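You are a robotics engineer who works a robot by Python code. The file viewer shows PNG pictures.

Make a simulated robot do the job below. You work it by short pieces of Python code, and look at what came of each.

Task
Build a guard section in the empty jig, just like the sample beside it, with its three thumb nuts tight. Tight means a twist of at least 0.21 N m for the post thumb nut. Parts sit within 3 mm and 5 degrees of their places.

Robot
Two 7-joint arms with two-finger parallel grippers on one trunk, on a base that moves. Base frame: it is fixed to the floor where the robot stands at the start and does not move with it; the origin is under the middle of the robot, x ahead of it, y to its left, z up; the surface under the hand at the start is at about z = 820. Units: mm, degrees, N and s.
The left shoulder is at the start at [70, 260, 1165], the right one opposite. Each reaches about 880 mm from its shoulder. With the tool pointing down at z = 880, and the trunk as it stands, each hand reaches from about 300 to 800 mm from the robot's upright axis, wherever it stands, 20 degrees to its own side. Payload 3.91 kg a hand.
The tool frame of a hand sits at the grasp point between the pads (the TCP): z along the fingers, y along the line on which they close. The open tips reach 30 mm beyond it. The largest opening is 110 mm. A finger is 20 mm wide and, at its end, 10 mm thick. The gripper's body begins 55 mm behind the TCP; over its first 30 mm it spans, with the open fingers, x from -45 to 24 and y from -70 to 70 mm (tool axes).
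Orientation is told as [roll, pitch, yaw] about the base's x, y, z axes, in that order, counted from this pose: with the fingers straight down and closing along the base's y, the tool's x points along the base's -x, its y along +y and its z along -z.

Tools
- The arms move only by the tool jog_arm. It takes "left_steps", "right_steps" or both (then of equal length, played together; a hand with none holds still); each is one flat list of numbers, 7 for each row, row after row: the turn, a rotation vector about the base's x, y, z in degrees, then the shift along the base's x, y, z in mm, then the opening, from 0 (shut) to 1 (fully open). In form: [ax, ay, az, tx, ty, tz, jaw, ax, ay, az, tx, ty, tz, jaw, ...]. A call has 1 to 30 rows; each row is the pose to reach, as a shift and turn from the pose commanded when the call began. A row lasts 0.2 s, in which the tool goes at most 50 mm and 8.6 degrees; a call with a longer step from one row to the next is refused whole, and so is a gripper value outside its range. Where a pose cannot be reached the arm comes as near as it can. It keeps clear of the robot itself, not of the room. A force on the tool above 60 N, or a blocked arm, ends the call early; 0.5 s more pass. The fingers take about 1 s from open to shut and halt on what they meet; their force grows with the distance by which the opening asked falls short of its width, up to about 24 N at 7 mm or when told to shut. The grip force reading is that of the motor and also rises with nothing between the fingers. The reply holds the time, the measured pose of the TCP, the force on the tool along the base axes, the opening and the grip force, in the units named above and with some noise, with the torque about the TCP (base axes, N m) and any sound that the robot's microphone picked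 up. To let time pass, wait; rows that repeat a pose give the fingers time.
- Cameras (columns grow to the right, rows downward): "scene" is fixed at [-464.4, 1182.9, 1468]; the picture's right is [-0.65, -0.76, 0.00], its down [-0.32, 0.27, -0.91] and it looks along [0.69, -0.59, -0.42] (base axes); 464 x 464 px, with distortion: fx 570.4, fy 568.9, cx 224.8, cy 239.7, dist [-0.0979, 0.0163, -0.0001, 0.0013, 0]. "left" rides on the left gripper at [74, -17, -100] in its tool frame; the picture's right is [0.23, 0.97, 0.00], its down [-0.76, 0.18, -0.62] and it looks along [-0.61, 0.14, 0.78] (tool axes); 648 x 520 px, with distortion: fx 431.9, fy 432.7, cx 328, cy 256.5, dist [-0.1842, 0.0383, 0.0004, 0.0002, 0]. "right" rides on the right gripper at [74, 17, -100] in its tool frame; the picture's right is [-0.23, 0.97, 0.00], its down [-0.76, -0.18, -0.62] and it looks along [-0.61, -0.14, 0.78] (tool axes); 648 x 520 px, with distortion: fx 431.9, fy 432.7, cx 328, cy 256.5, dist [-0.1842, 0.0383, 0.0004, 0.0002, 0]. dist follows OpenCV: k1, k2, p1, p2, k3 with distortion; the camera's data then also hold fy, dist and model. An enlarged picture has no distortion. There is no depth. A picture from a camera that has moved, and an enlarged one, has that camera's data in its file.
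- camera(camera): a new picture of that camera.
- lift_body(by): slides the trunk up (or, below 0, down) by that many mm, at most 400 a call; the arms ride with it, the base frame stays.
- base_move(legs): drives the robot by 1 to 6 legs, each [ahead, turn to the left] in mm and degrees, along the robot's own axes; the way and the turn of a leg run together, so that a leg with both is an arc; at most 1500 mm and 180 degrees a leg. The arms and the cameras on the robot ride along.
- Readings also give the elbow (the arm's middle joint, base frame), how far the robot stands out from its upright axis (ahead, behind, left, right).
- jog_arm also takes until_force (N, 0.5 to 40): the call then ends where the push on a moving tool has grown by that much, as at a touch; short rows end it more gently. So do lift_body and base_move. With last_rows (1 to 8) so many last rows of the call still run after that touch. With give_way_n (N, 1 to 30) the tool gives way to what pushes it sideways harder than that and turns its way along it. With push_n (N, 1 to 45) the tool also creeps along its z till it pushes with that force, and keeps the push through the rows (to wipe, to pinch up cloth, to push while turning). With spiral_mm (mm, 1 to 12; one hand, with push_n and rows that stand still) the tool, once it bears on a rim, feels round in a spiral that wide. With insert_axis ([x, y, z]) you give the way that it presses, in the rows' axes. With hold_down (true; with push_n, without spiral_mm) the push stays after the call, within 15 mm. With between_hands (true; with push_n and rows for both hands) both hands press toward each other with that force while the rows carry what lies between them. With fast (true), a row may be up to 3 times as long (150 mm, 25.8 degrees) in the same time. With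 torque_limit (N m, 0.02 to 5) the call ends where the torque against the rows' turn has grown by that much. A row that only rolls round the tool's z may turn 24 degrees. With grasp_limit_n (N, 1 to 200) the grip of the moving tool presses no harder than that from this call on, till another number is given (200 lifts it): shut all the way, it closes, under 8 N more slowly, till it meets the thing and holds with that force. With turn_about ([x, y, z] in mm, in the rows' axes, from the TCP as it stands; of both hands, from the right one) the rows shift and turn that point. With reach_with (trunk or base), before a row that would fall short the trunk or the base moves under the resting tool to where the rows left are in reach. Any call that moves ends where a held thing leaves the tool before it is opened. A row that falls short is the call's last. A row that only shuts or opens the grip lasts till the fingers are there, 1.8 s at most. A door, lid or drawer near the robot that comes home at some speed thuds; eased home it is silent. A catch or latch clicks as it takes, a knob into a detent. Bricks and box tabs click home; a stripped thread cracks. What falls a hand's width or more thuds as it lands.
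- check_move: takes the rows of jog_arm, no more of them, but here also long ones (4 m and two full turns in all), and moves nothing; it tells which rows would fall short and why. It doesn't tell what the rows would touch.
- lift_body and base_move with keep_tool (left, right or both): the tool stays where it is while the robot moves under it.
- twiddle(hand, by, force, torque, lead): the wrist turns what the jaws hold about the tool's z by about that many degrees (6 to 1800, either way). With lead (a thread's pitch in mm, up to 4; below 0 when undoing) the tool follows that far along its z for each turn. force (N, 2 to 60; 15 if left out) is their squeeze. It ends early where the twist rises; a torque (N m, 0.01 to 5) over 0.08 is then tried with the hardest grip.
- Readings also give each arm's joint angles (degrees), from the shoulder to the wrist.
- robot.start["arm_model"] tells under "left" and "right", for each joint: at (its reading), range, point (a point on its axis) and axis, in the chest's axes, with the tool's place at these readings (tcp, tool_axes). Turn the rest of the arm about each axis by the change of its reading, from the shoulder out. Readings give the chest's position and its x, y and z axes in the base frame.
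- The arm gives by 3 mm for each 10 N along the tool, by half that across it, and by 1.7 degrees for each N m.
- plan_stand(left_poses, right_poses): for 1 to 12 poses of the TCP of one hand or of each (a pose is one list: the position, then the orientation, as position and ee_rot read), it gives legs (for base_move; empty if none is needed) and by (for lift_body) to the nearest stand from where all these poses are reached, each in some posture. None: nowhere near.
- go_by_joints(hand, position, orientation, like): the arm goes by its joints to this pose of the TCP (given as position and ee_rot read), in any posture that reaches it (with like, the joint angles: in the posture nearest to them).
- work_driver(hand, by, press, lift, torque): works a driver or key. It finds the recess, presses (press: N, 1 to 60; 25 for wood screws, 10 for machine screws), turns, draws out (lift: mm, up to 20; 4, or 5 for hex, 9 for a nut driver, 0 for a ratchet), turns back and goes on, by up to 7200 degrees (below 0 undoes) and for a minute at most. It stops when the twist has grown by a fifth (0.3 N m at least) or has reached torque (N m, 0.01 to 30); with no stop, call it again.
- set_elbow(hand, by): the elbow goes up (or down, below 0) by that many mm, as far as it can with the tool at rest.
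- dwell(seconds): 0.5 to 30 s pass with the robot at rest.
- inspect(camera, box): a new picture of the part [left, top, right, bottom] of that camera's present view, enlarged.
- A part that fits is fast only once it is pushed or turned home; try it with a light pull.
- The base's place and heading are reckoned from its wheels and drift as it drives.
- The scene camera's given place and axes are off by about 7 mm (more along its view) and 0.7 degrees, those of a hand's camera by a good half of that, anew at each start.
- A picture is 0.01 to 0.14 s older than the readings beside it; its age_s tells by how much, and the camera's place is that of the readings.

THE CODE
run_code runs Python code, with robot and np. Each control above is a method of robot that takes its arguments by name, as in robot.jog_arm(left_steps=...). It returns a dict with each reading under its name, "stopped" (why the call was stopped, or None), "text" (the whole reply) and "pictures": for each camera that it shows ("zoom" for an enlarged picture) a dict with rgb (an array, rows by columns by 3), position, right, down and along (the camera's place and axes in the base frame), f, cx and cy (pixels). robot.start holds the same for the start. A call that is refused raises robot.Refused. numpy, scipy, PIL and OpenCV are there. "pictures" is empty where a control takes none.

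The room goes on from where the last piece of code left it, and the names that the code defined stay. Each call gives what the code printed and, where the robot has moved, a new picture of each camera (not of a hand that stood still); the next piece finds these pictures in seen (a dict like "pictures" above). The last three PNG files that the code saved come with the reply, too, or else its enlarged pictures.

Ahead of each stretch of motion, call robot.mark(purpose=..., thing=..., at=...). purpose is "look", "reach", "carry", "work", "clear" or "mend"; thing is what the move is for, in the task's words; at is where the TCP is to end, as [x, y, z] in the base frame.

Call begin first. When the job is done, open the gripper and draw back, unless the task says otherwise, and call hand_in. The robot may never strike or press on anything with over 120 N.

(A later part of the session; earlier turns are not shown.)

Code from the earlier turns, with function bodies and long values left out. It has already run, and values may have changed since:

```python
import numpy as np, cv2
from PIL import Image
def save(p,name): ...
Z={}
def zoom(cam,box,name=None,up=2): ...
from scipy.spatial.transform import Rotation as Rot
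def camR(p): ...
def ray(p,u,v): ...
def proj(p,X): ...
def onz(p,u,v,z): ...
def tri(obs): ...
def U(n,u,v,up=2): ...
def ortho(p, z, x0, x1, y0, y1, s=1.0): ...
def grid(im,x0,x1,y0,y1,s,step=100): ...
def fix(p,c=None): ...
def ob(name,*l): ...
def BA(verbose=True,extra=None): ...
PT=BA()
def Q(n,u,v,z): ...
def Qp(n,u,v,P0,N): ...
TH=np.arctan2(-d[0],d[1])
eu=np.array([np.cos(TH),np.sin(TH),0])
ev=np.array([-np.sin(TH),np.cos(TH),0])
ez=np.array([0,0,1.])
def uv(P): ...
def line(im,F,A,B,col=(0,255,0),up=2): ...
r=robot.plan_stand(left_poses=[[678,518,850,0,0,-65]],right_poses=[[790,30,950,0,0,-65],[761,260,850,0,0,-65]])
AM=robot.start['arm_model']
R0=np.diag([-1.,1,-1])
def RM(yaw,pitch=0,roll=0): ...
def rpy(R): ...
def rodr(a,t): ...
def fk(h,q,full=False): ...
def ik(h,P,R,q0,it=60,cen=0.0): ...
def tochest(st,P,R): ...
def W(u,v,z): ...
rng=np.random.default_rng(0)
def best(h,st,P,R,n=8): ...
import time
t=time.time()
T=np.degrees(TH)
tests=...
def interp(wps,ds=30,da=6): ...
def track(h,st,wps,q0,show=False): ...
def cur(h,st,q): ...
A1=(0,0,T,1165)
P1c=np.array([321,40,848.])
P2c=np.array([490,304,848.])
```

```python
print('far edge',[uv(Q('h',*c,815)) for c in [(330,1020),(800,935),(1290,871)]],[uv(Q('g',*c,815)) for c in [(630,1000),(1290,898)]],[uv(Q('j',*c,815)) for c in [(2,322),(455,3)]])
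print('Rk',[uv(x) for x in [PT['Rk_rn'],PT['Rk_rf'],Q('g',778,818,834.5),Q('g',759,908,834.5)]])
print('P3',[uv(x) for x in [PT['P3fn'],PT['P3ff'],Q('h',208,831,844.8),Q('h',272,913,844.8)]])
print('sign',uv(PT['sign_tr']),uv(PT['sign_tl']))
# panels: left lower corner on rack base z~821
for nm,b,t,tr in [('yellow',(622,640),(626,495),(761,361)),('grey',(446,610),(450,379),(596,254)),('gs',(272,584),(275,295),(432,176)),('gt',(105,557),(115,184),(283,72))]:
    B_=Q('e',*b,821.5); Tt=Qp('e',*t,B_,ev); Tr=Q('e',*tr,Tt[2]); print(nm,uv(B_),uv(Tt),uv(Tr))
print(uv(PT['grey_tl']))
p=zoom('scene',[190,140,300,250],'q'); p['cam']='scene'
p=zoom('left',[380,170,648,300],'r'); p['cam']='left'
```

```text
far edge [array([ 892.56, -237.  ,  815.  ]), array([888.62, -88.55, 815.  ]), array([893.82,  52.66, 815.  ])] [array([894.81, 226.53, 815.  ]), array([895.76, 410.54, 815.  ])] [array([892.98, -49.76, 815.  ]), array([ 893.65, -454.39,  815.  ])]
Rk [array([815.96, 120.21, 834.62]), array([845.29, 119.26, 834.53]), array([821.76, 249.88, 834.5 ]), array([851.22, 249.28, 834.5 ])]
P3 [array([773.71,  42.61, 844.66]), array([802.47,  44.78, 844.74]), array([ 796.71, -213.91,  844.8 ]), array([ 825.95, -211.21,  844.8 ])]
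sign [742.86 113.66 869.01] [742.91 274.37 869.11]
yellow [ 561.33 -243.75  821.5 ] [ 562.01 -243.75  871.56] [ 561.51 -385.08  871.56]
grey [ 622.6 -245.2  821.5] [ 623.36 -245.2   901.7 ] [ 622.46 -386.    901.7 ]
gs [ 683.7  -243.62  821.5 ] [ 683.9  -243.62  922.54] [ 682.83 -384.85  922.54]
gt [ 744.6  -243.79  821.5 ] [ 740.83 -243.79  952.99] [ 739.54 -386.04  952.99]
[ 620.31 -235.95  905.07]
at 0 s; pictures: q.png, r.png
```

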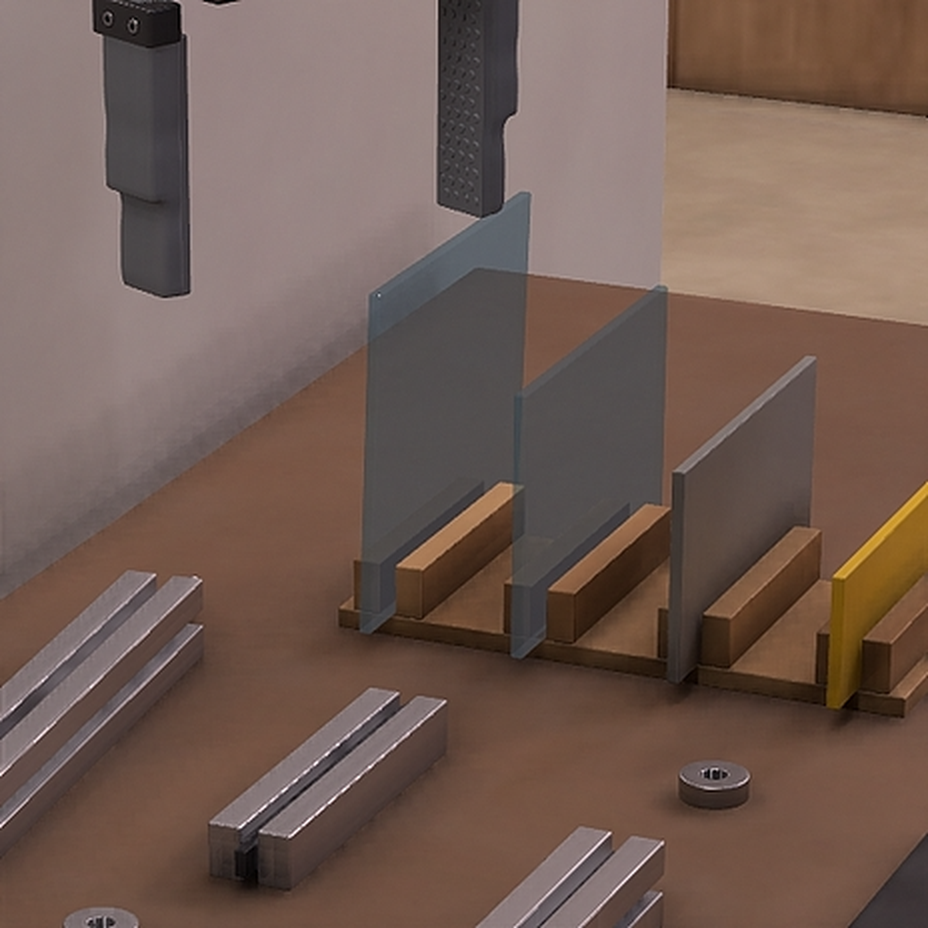

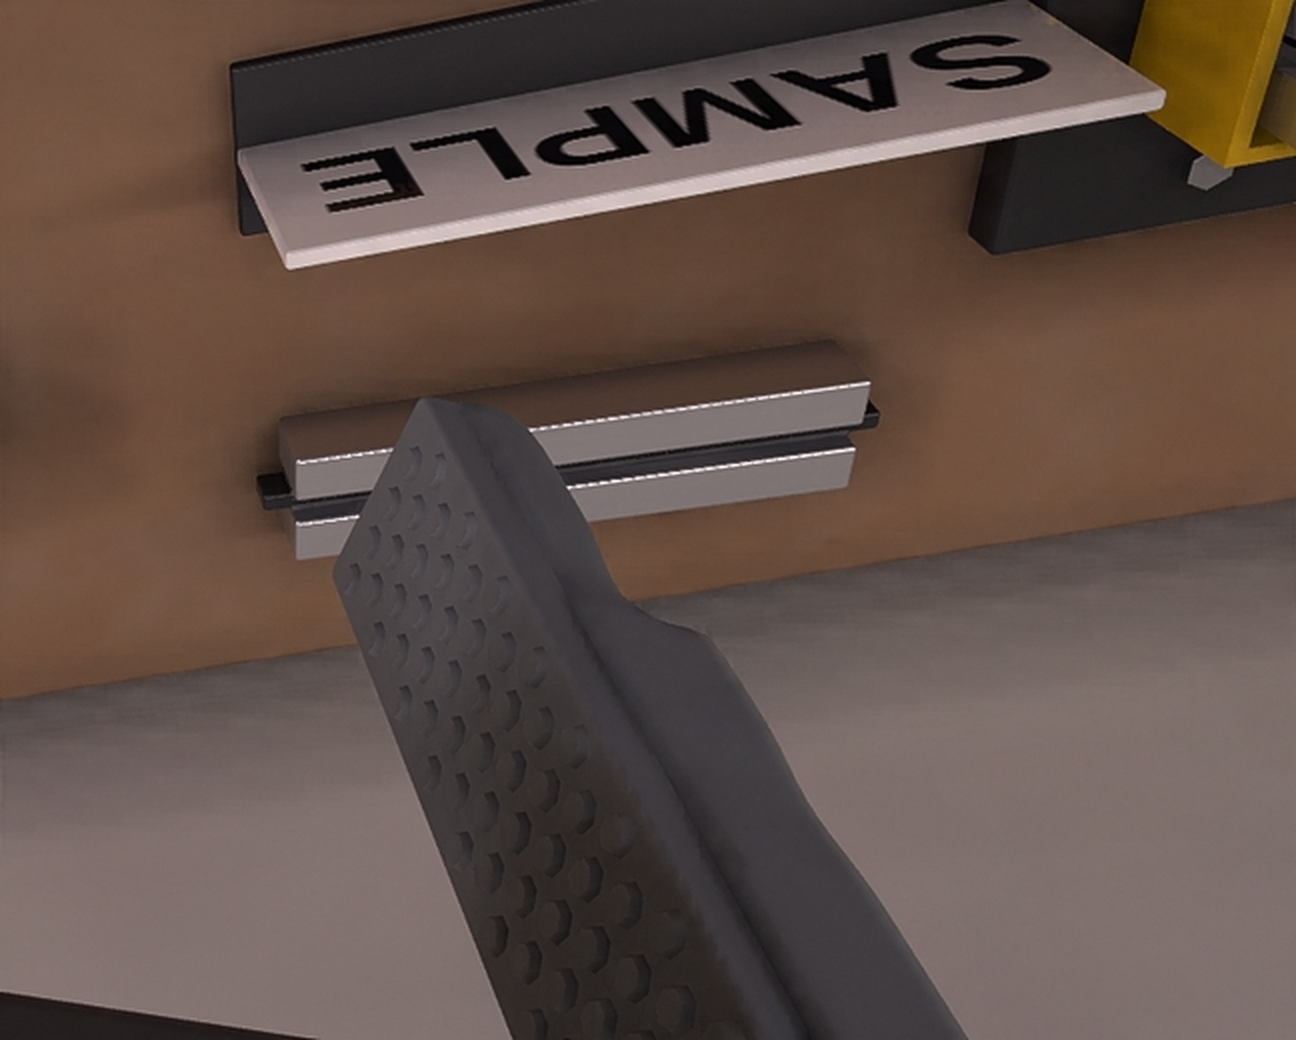

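```python
def RT(yaw,pitch=0,roll=0): return RM(T+yaw,pitch,roll)   # yaw in table frame
K=[('right','P1',W(308,-99,848),RT(-92,-20)),('right','sockR',W(439,-127,956),RT(-90,70)),('right','sockM',W(439,35,1010),RT(-270,-45)),
('right','Ri',W(346,-369,850),RT(-268)),('right','botR',W(439,-46,901),RT(-270)),('right','tall',W(742,-312,970),RT(-90)),('right','tallup',W(742,-312,1030),RT(-90)),('right','insR',W(439,-46,1250),RT(-90)),('right','insL',W(439,116,1220),RT(-90)),
('right','Rh',W(693,-101,850),RT(-90)),('right','wC',W(579,-166,846),RT(-90)),
('left','P2',W(572,70,848),RT(-86,-30)),('left','sockL',W(439,197,956),RT(-270,60)),('left','botL',W(439,116,901),RT(-90)),('left','Rg',W(673,178,850),RT(-94)),('left','Rl',W(586,529,850),RT(-11)),('left','railL',W(439,116,1130),RT(-90)),
('left','strip',W(443,351,846),RT(-24)),('left','stripon',W(439,35,1150),RT(-90)),('left','wA',W(717,27,846),RT(-45)),('left','nk',W(291,160,848),RT(-90)),('left','nz',W(308,506,848),RT(-90)),('left','topL',W(439,197,1140),RT(-90)),('left','topM',W(439,35,1140),RT(-90)),('right','topM',W(439,35,1140),RT(-90)),('right','topR',W(439,-127,1140),RT(-90))]
for u_,v_,dh,z_ in [(60,0,0,1165),(60,0,0,1265),(60,-30,0,1265),(45,0,5,1265),(75,0,0,1330)]:
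    st=tuple(W(u_,v_,0)[:2])+(T+dh,z_); s=''
    for h,n,P,R in K:
        e,mg,q=best(h,st,P,R,3); s+=f" {h[0]}:{n}:"+(f"SHORT{e:.0f}" if e>0 else f"{-mg:.0f}")
    print((u_,v_,dh,z_),s)
K2=[('right','P3A',W(800,-84,846),RT(-85,45)),('right','P3B',W(800,-84,846),RT(-265,-30)),('left','Rk',W(833,185,850),RT(-92)),('left','Rk8',W(833,185,850),rodr(ev,np.radians(-7))@RT(-92)),('left','Rk8up',W(820,185,930),rodr(ev,np.radians(-7))@RT(-92))]
for u_,v_,dh,z_ in [(130,0,0,1165),(150,0,0,1165),(170,0,0,1165),(170,0,0,1265)]:
    st=tuple(W(u_,v_,0)[:2])+(T+dh,z_); s=''
    for h,n,P,R in K2:
        e,mg,q=best(h,st,P,R,3); s+=f" {h[0]}:{n}:"+(f"SHORT{e:.0f}" if e>0 else f"{-mg:.0f}")
    print((u_,v_,dh,z_),s)
```

```text
(60, 0, 0, 1165)  r:P1:6 r:sockR:12 r:sockM:SHORT123 r:Ri:SHORT11 r:botR:SHORT130 r:tall:11 r:tallup:3 r:insR:16 r:insL:7 r:Rh:16 r:wC:18 l:P2:34 l:sockL:13 l:botL:14 l:Rg:16 l:Rl:12 l:railL:19 l:strip:12 l:stripon:21 l:wA:5 l:nk:SHORT40 l:nz:6 l:topL:15 l:topM:21 r:topM:20 r:topR:19
(60, 0, 0, 1265)  r:P1:6 r:sockR:23 r:sockM:SHORT102 r:Ri:SHORT174 r:botR:SHORT129 r:tall:17 r:tallup:14 r:insR:21 r:insL:8 r:Rh:19 r:wC:19 l:P2:40 l:sockL:SHORT115 l:botL:18 l:Rg:18 l:Rl:19 l:railL:13 l:strip:17 l:stripon:23 l:wA:SHORT11 l:nk:1 l:nz:20 l:topL:8 l:topM:22 r:topM:18 r:topR:12
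(60, -30, 0, 1265)  r:P1:3 r:sockR:23 r:sockM:SHORT106 r:Ri:7 r:botR:SHORT141 r:tall:18 r:tallup:15 r:insR:21 r:insL:3 r:Rh:15 r:wC:19 l:P2:42 l:sockL:SHORT107 l:botL:17 l:Rg:19 l:Rl:20 l:railL:10 l:strip:18 l:stripon:19 l:wA:0 l:nk:0 l:nz:25 l:topL:6 l:topM:19 r:topM:14 r:topR:15
(45, 0, 5, 1265)  r:P1:10 r:sockR:22 r:sockM:SHORT94 r:Ri:SHORT174 r:botR:19 r:tall:17 r:tallup:15 r:insR:19 r:insL:13 r:Rh:20 r:wC:18 l:P2:39 l:sockL:SHORT109 l:botL:18 l:Rg:17 l:Rl:18 l:railL:21 l:strip:17 l:stripon:22 l:wA:SHORT31 l:nk:7 l:nz:22 l:topL:16 l:topM:22 r:topM:22 r:topR:10
(75, 0, 0, 1330)  r:P1:6 r:sockR:30 r:sockM:SHORT97 r:Ri:SHORT232 r:botR:17 r:tall:21 r:tallup:18 r:insR:21 r:insL:7 r:Rh:18 r:wC:20 l:P2:44 l:sockL:27 l:botL:17 l:Rg:21 l:Rl:25 l:railL:9 l:strip:22 l:stripon:18 l:wA:SHORT21 l:nk:11 l:nz:28 l:topL:3 l:topM:18 r:topM:16 r:topR:8
(130, 0, 0, 1165)  r:P3A:37 r:P3B:SHORT262 l:Rk:3 l:Rk8:17 l:Rk8up:15
(150, 0, 0, 1165)  r:P3A:40 r:P3B:23 l:Rk:14 l:Rk8:17 l:Rk8up:15
(170, 0, 0, 1165)  r:P3A:41 r:P3B:SHORT241 l:Rk:15 l:Rk8:17 l:Rk8up:16
(170, 0, 0, 1265)  r:P3A:37 r:P3B:28 l:Rk:17 l:Rk8:21 l:Rk8up:18
at 0 s; pictures: none, as the robot has not moved
```

```python
ST=dict(robot.start); LOG=[]
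OFF={0:np.zeros(3)}; STANCE=0     # planar drift of reported frame per stand
def upd(r,show=True):
    for k,v in r.items():
        if k not in('pictures','text'): ST[k]=v
    LOG.append({k:v for k,v in r.items() if k!='pictures'})
    if r.get('stopped'): print('STOPPED:',r['stopped'])
    return r
def pose(h): 
    e=ST[h+'_ee_rot']; return np.array(ST[h+'_position'],float),RM(e[2],e[1],e[0])
robot.mark(purpose='reach',thing='far post and far rail',at=[float(x) for x in W(800,-84,1000)])
r=upd(robot.lift_body(by=100)); print(r['text'])
r=upd(robot.base_move(legs=[[0,round(T,1)],[155,0]])); print(r['text']); STANCE=1; OFF[1]=np.zeros(3)
```

```text
clock: 1.8
left_position: [560.1, 297.3, 1191.4]
left_ee_rot: [0.1, 0.1, 0.0]
left_contact_force: [-0.2, -0.4, -0.5]
left_torque: [0.0, -0.02, -0.01]
left_width: 110.0
left_grip_force: 0.2
left_joint angles: [126.2, 30.3, -118.0, 87.7, -83.6, 30.9, 141.4]
left_elbow: [352.0, 430.4, 1454.5]
right_position: [377.4, -84.5, 1237.4]
right_ee_rot: [0.0, 0.0, 0.0]
right_contact_force: [-0.2, 0.7, -0.4]
right_torque: [0.03, 0.03, 0.02]
right_width: 109.9
right_grip_force: 0.1
right_joint angles: [126.7, 15.7, -84.6, 120.4, -83.7, 38.0, -161.4]
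right_elbow: [365.1, -331.9, 1488.2]
trunk travel left (down, up): [-775.0, 165.0]
robot x, y, heading: [2.0, 1.9, -0.1]
stands out: [614.0, 284.0, 510.0, 397.0]
chest position: [2.1, 0.3, 1264.6]
chest axes: [[1.0, 0.0, -0.0007], [0.0, 1.0, -0.0003], [0.0007, 0.0003, 1.0]]
clock: 4.9
left_position: [527.0, 569.6, 1191.1]
left_ee_rot: [0.0, 0.0, 24.8]
left_contact_force: [0.2, -0.2, 0.3]
left_torque: [-0.05, 0.03, 0.0]
left_width: 110.0
left_grip_force: 0.0
left_joint angles: [126.2, 30.3, -117.9, 87.7, -83.7, 31.0, 141.4]
left_elbow: [286.3, 601.3, 1455.7]
right_position: [520.1, 144.9, 1236.8]
right_ee_rot: [0.0, 0.2, 24.8]
right_contact_force: [-0.2, 0.0, -0.2]
right_torque: [-0.05, 0.04, 0.02]
right_width: 109.9
right_grip_force: 0.0
right_joint angles: [126.6, 15.7, -84.6, 120.4, -83.7, 38.0, -161.4]
right_elbow: [614.5, -84.4, 1490.4]
trunk travel left (down, up): [-775.0, 165.0]
robot x, y, heading: [146.0, 63.3, 24.5]
stands out: [616.0, 284.0, 510.0, 397.0]
chest position: [143.2, 65.7, 1264.2]
chest axes: [[0.9083, 0.4184, -0.0021], [-0.4184, 0.9083, 0.0], [0.0019, 0.0009, 1.0]]
at 5 s; pictures: scene, right, left
```

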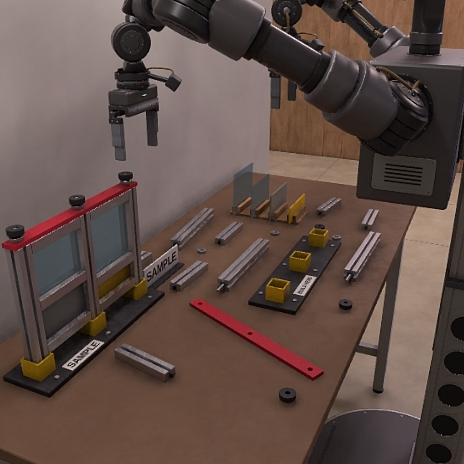

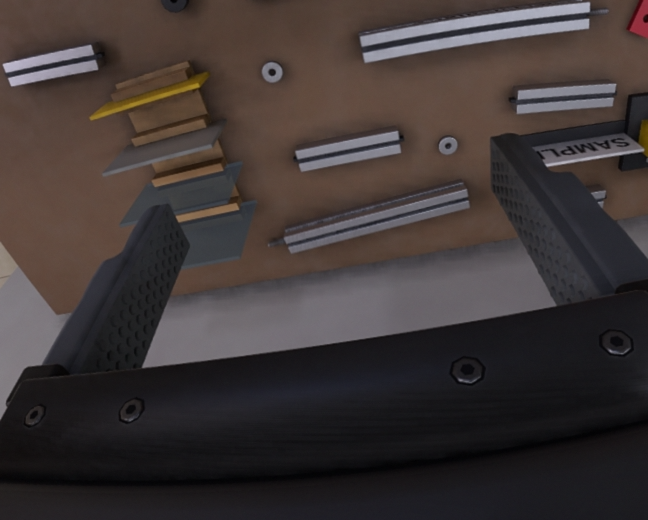

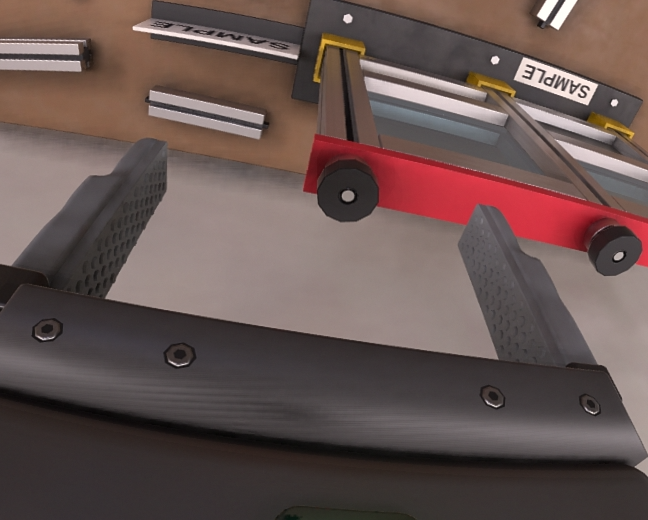

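```python
for k in Z: Z[k].setdefault('st',0)
def zoom(cam,box,name=None,up=2):
    r=robot.inspect(camera=cam,box=[int(b) for b in box]); p=r['pictures']['zoom']; p['cam']=cam; p['st']=STANCE
    if name:
        Z[name]=p
        im=Image.fromarray(p['rgb']); im=im.resize((im.width*up,im.height*up),Image.LANCZOS); im.save(name+'.png')
    return p
def keep(name,cam):
    p=dict(robot.camera(camera=cam)['pictures'][cam]); p['cam']=cam; p['st']=STANCE; Z[name]=p; return p
keep('L1','left'); keep('R1','right')
zoom('right',[250,30,490,270],'r1a'); zoom('left',[120,0,390,230],'l1a'); zoom('right',[0,0,300,330],'r1b')
for h,n in (('left','L1'),('right','R1')):
    P,R=pose(h); p=Z[n]; print(R.T@(p['position']-P), camR(p)@R)
```

```text
[ 74.96 -15.37 -99.5 ] [[ 0.23  0.97 -0.  ]
 [-0.76  0.18 -0.62]
 [-0.6   0.14  0.78]]
[  71.41   17.63 -100.55] [[-0.23  0.97 -0.  ]
 [-0.76 -0.18 -0.63]
 [-0.61 -0.14  0.78]]
at 5 s; pictures: r1a.png, l1a.png, r1b.png
```

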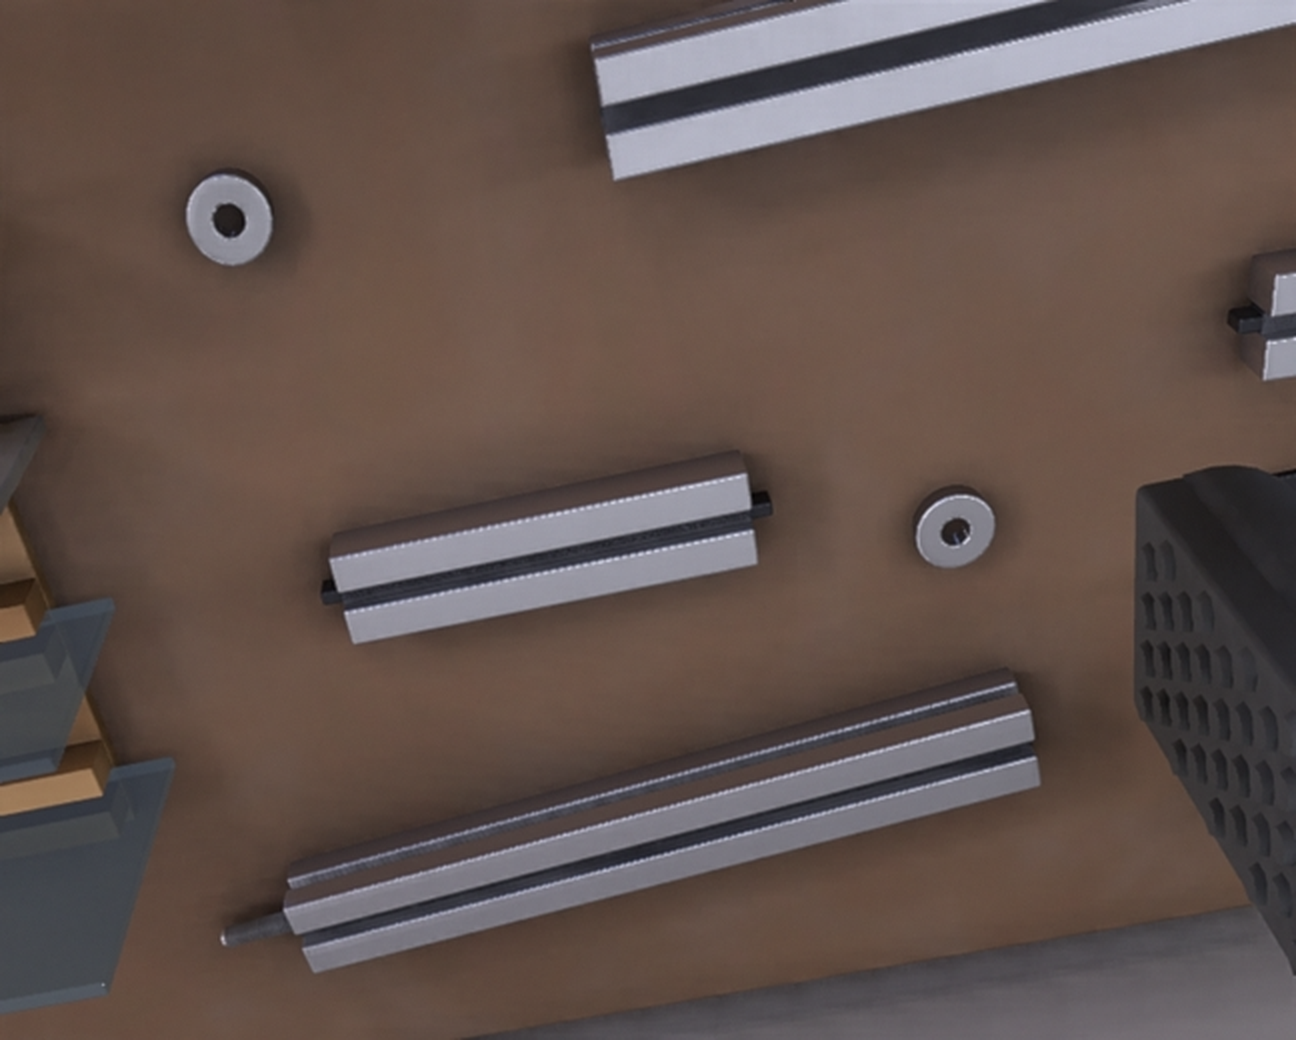

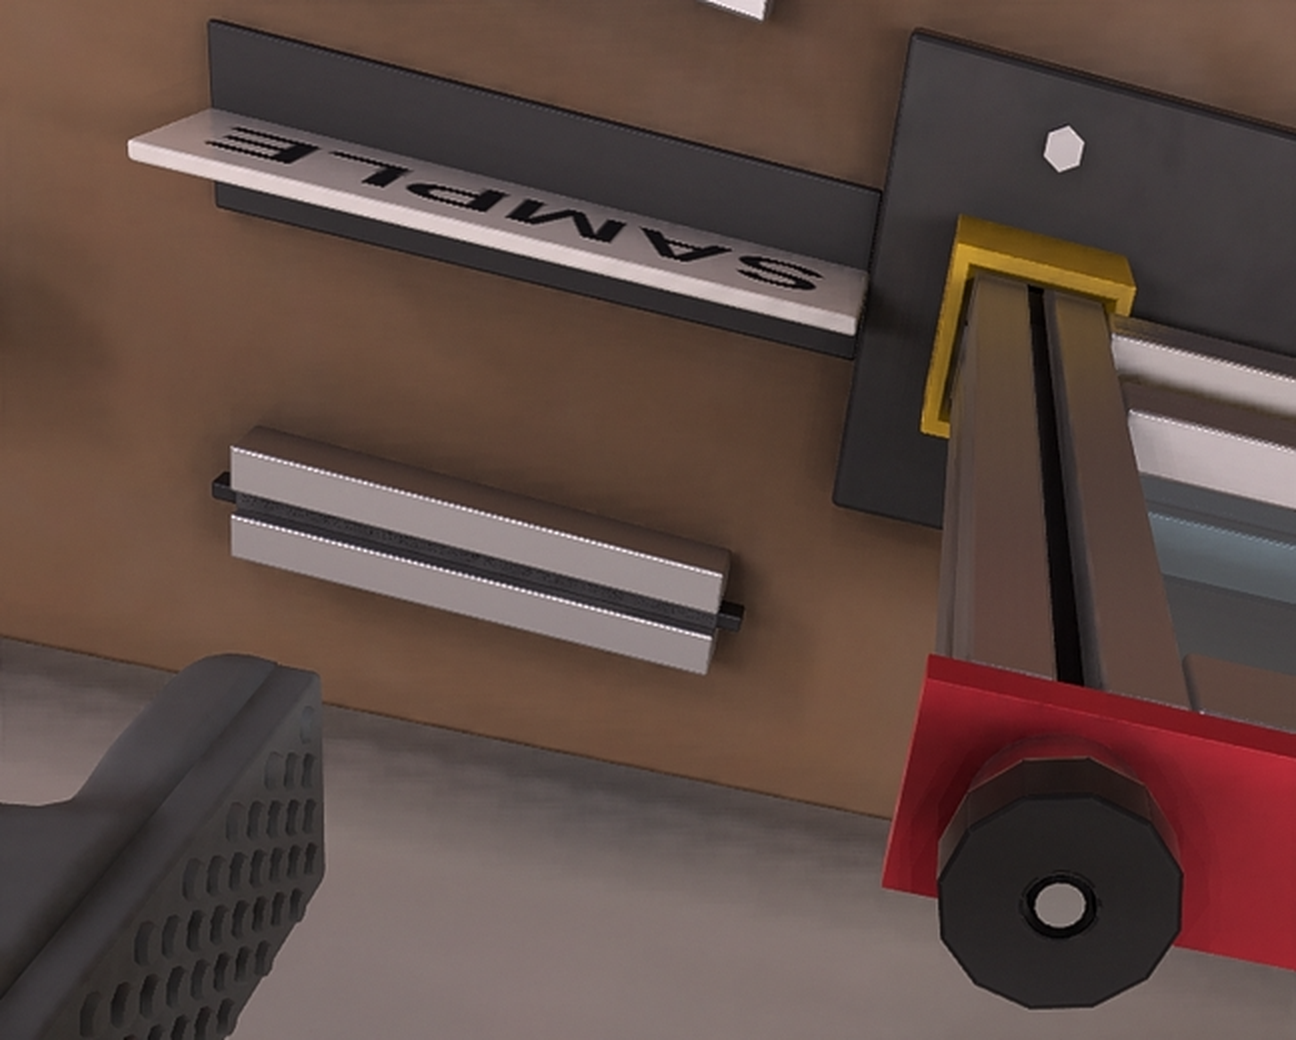

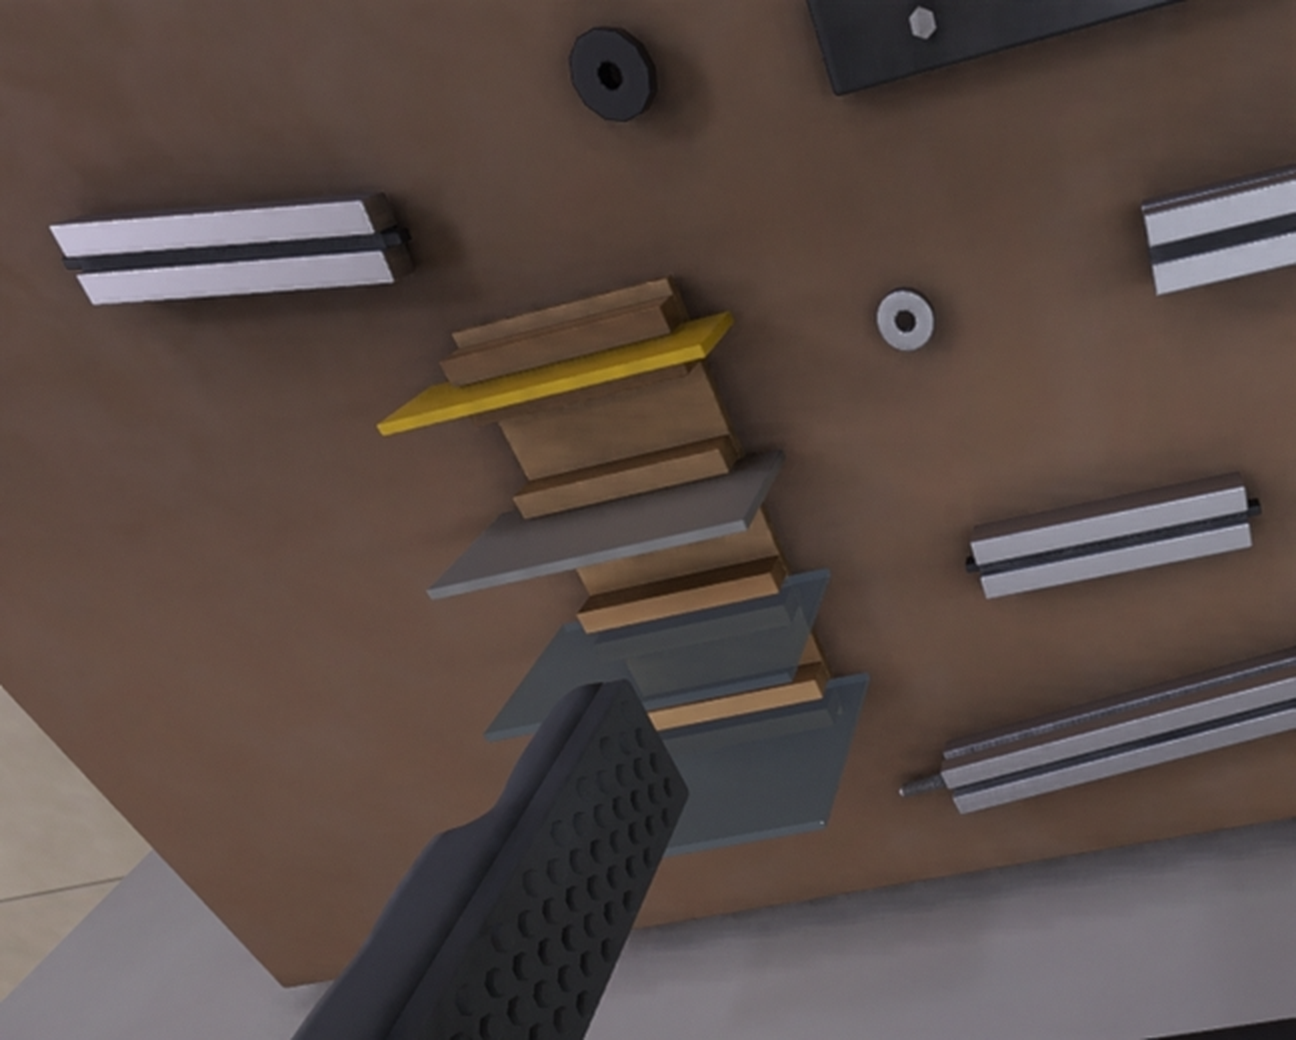

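```python
zoom('left',[440,20,648,290],'l1b'); zoom('right',[440,0,648,200],'r1c'); zoom('left',[290,20,440,230],'l1c')
```

```text
at 5 s; pictures: l1b.png, r1c.png, l1c.png
```

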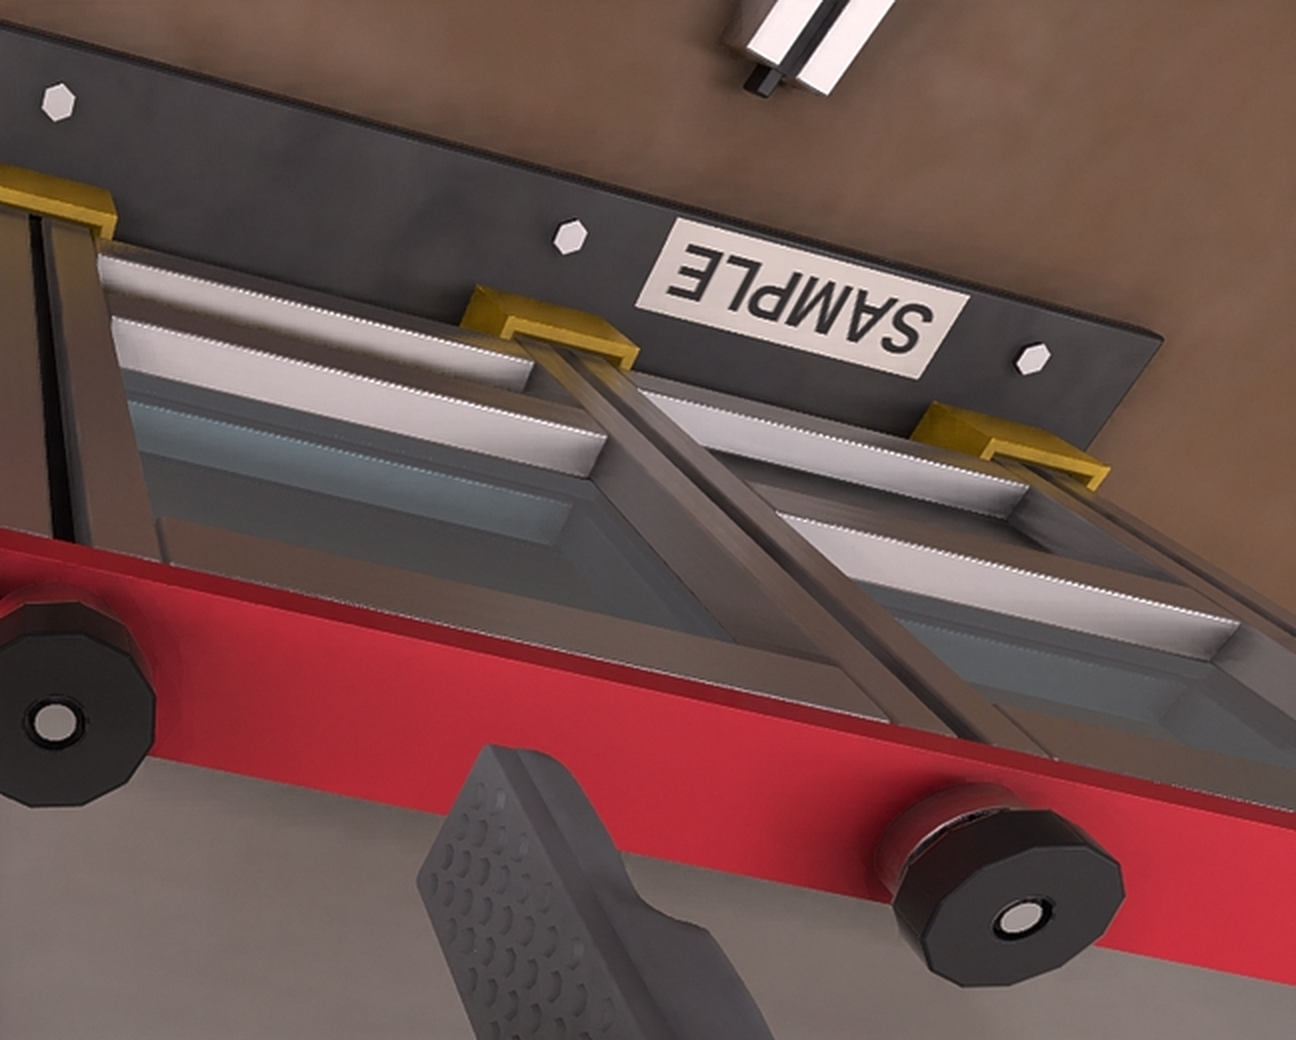

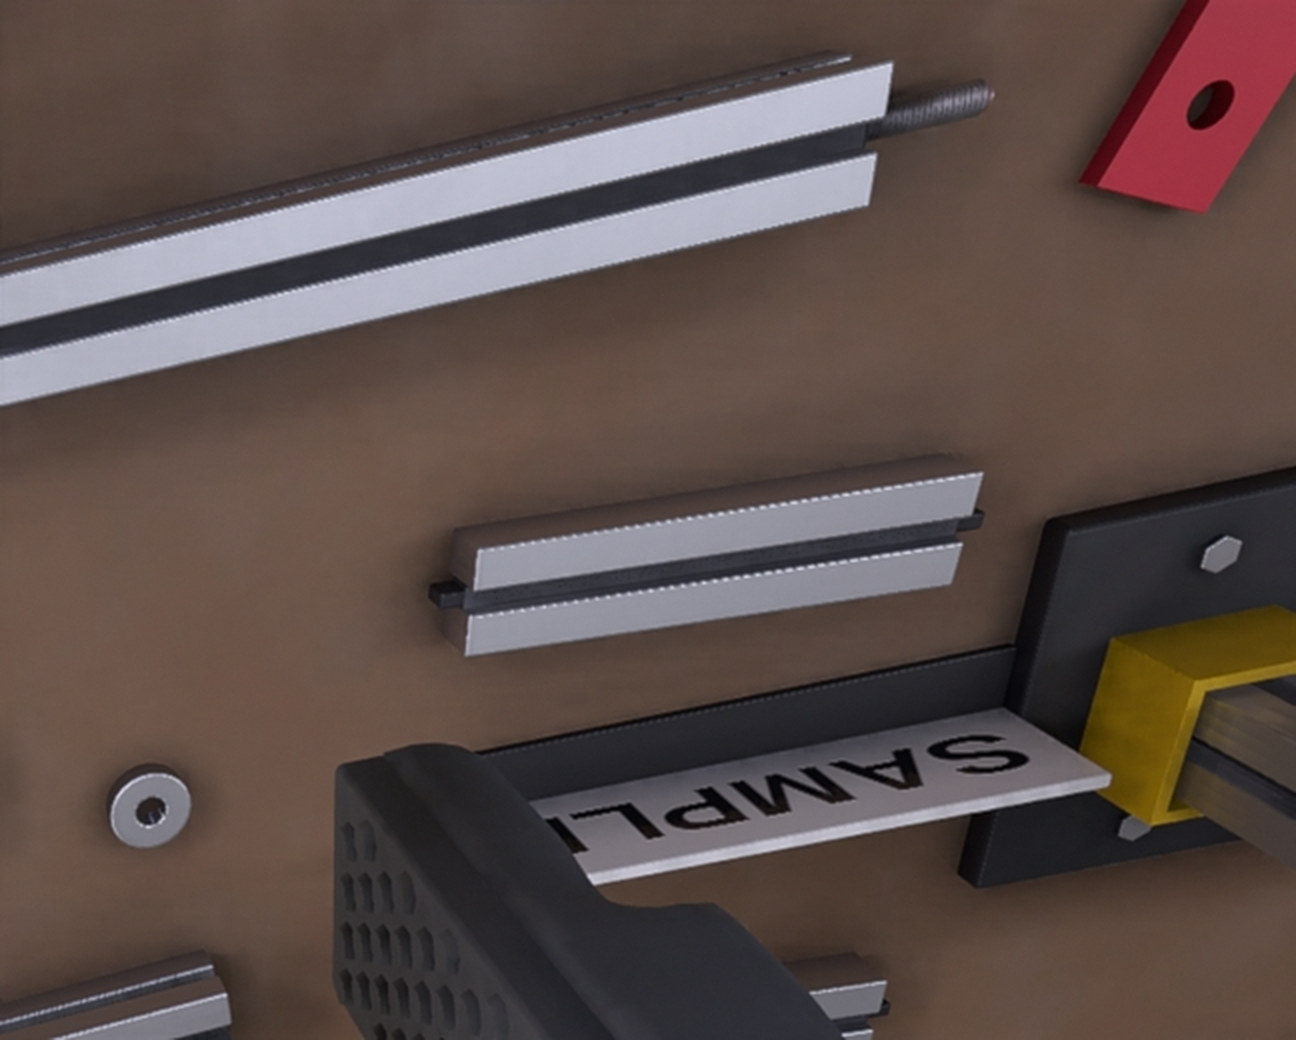

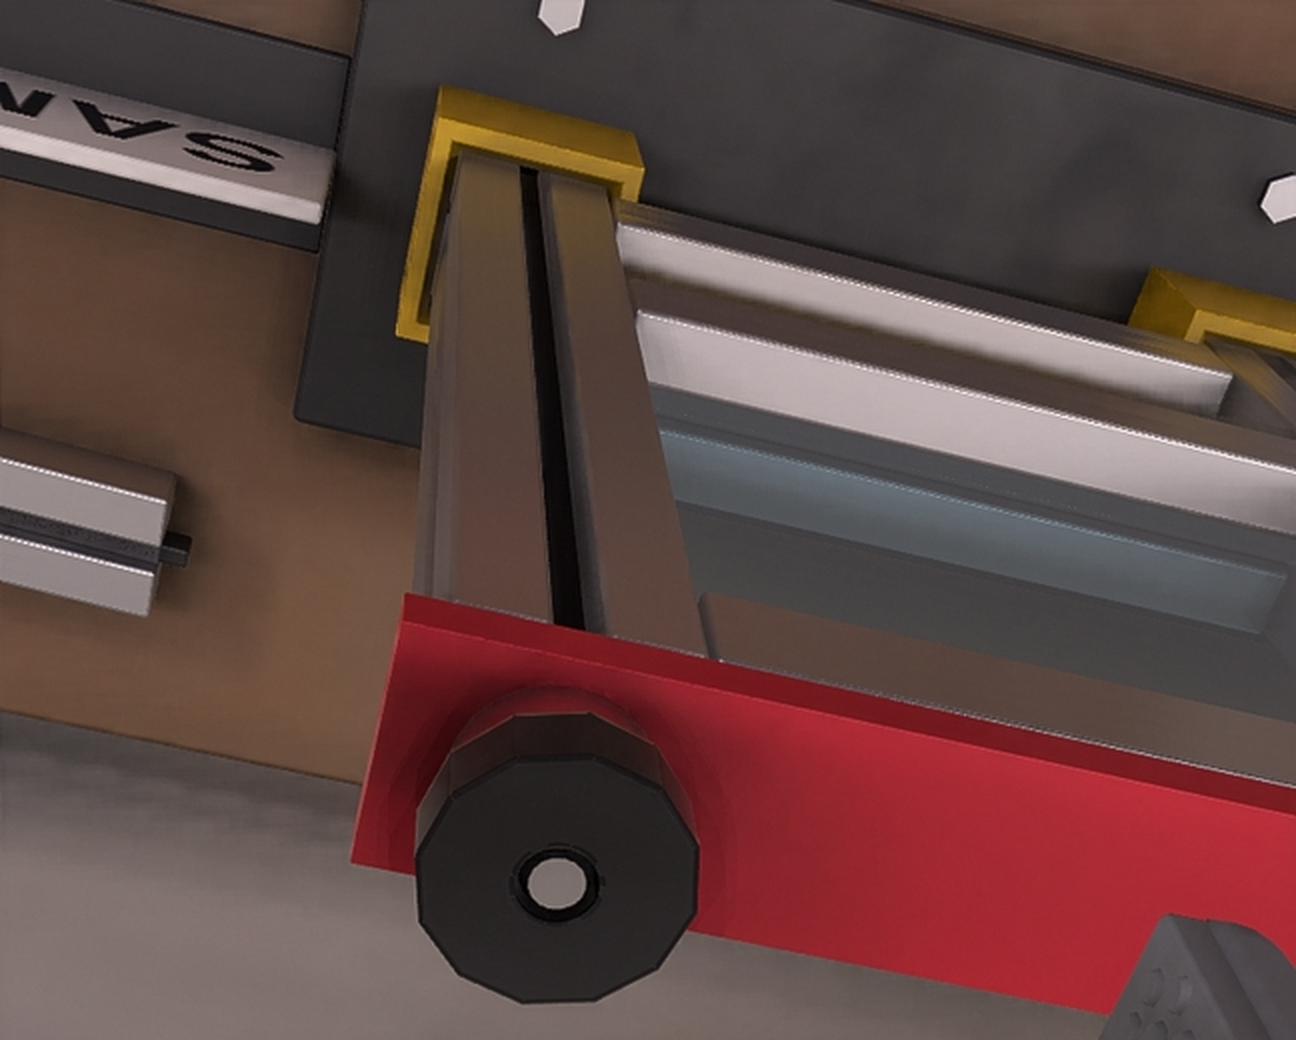

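```python
print('wall foot',uv(Q('r1b',0,1003,0)),uv(Q('r1b',153,853,0)),'table corner',uv(Q('r1b',286,987,815)))
for i in range(2):
    r=upd(robot.dwell(seconds=0.5))
    for h in ('left','right'):
        p=robot.camera(camera=h)['pictures'][h]; P,R=pose(h)
        print(h,P,ST[h+'_ee_rot'],p['position'],np.array2string(np.array(p['along']),precision=4),R.T@(p['position']-P),ST['robot x, y, heading'],ST['chest position'])
print(Z['L1']['position'],Z['R1']['position'])
```

```text
wall foot [ 1481.3  -2223.49     0.  ] [ 1245.37 -1712.43     0.  ] table corner [ 889.15 -706.69  815.  ]
left [ 525.4  568.9 1192.6] [0.0, -0.1, 24.8] [ 464.9  522.8 1289.8] [ 0.4925  0.3824 -0.7818] [ 74.09 -16.47 -97.33] [145.8, 63.2, 24.5] [142.2, 65.3, 1265.7]
right [ 520.4  144.1 1237.5] [0.0, 0.1, 24.8] [ 446.3  130.3 1336.9] [ 0.6084  0.1256 -0.7836] [ 73.23  18.55 -99.27] [145.8, 63.2, 24.5] [142.2, 65.3, 1265.7]
left [ 523.8  568.8 1192. ] [0.0, -0.1, 24.8] [ 464.3  522.6 1291.1] [ 0.4927  0.3828 -0.7814] [ 73.22 -16.98 -99.23] [145.8, 63.2, 24.5] [140.9, 65.2, 1264.6]
right [ 518.7  144.9 1238.7] [0.0, 0.1, 24.8] [ 445.6  129.8 1337.5] [ 0.6099  0.1262 -0.7823] [ 72.86  16.95 -98.67] [145.8, 63.2, 24.5] [140.9, 65.2, 1264.6]
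[ 465.4  524.2 1290.6] [ 448.2  131.1 1337.6]
at 6 s; pictures: scene
```

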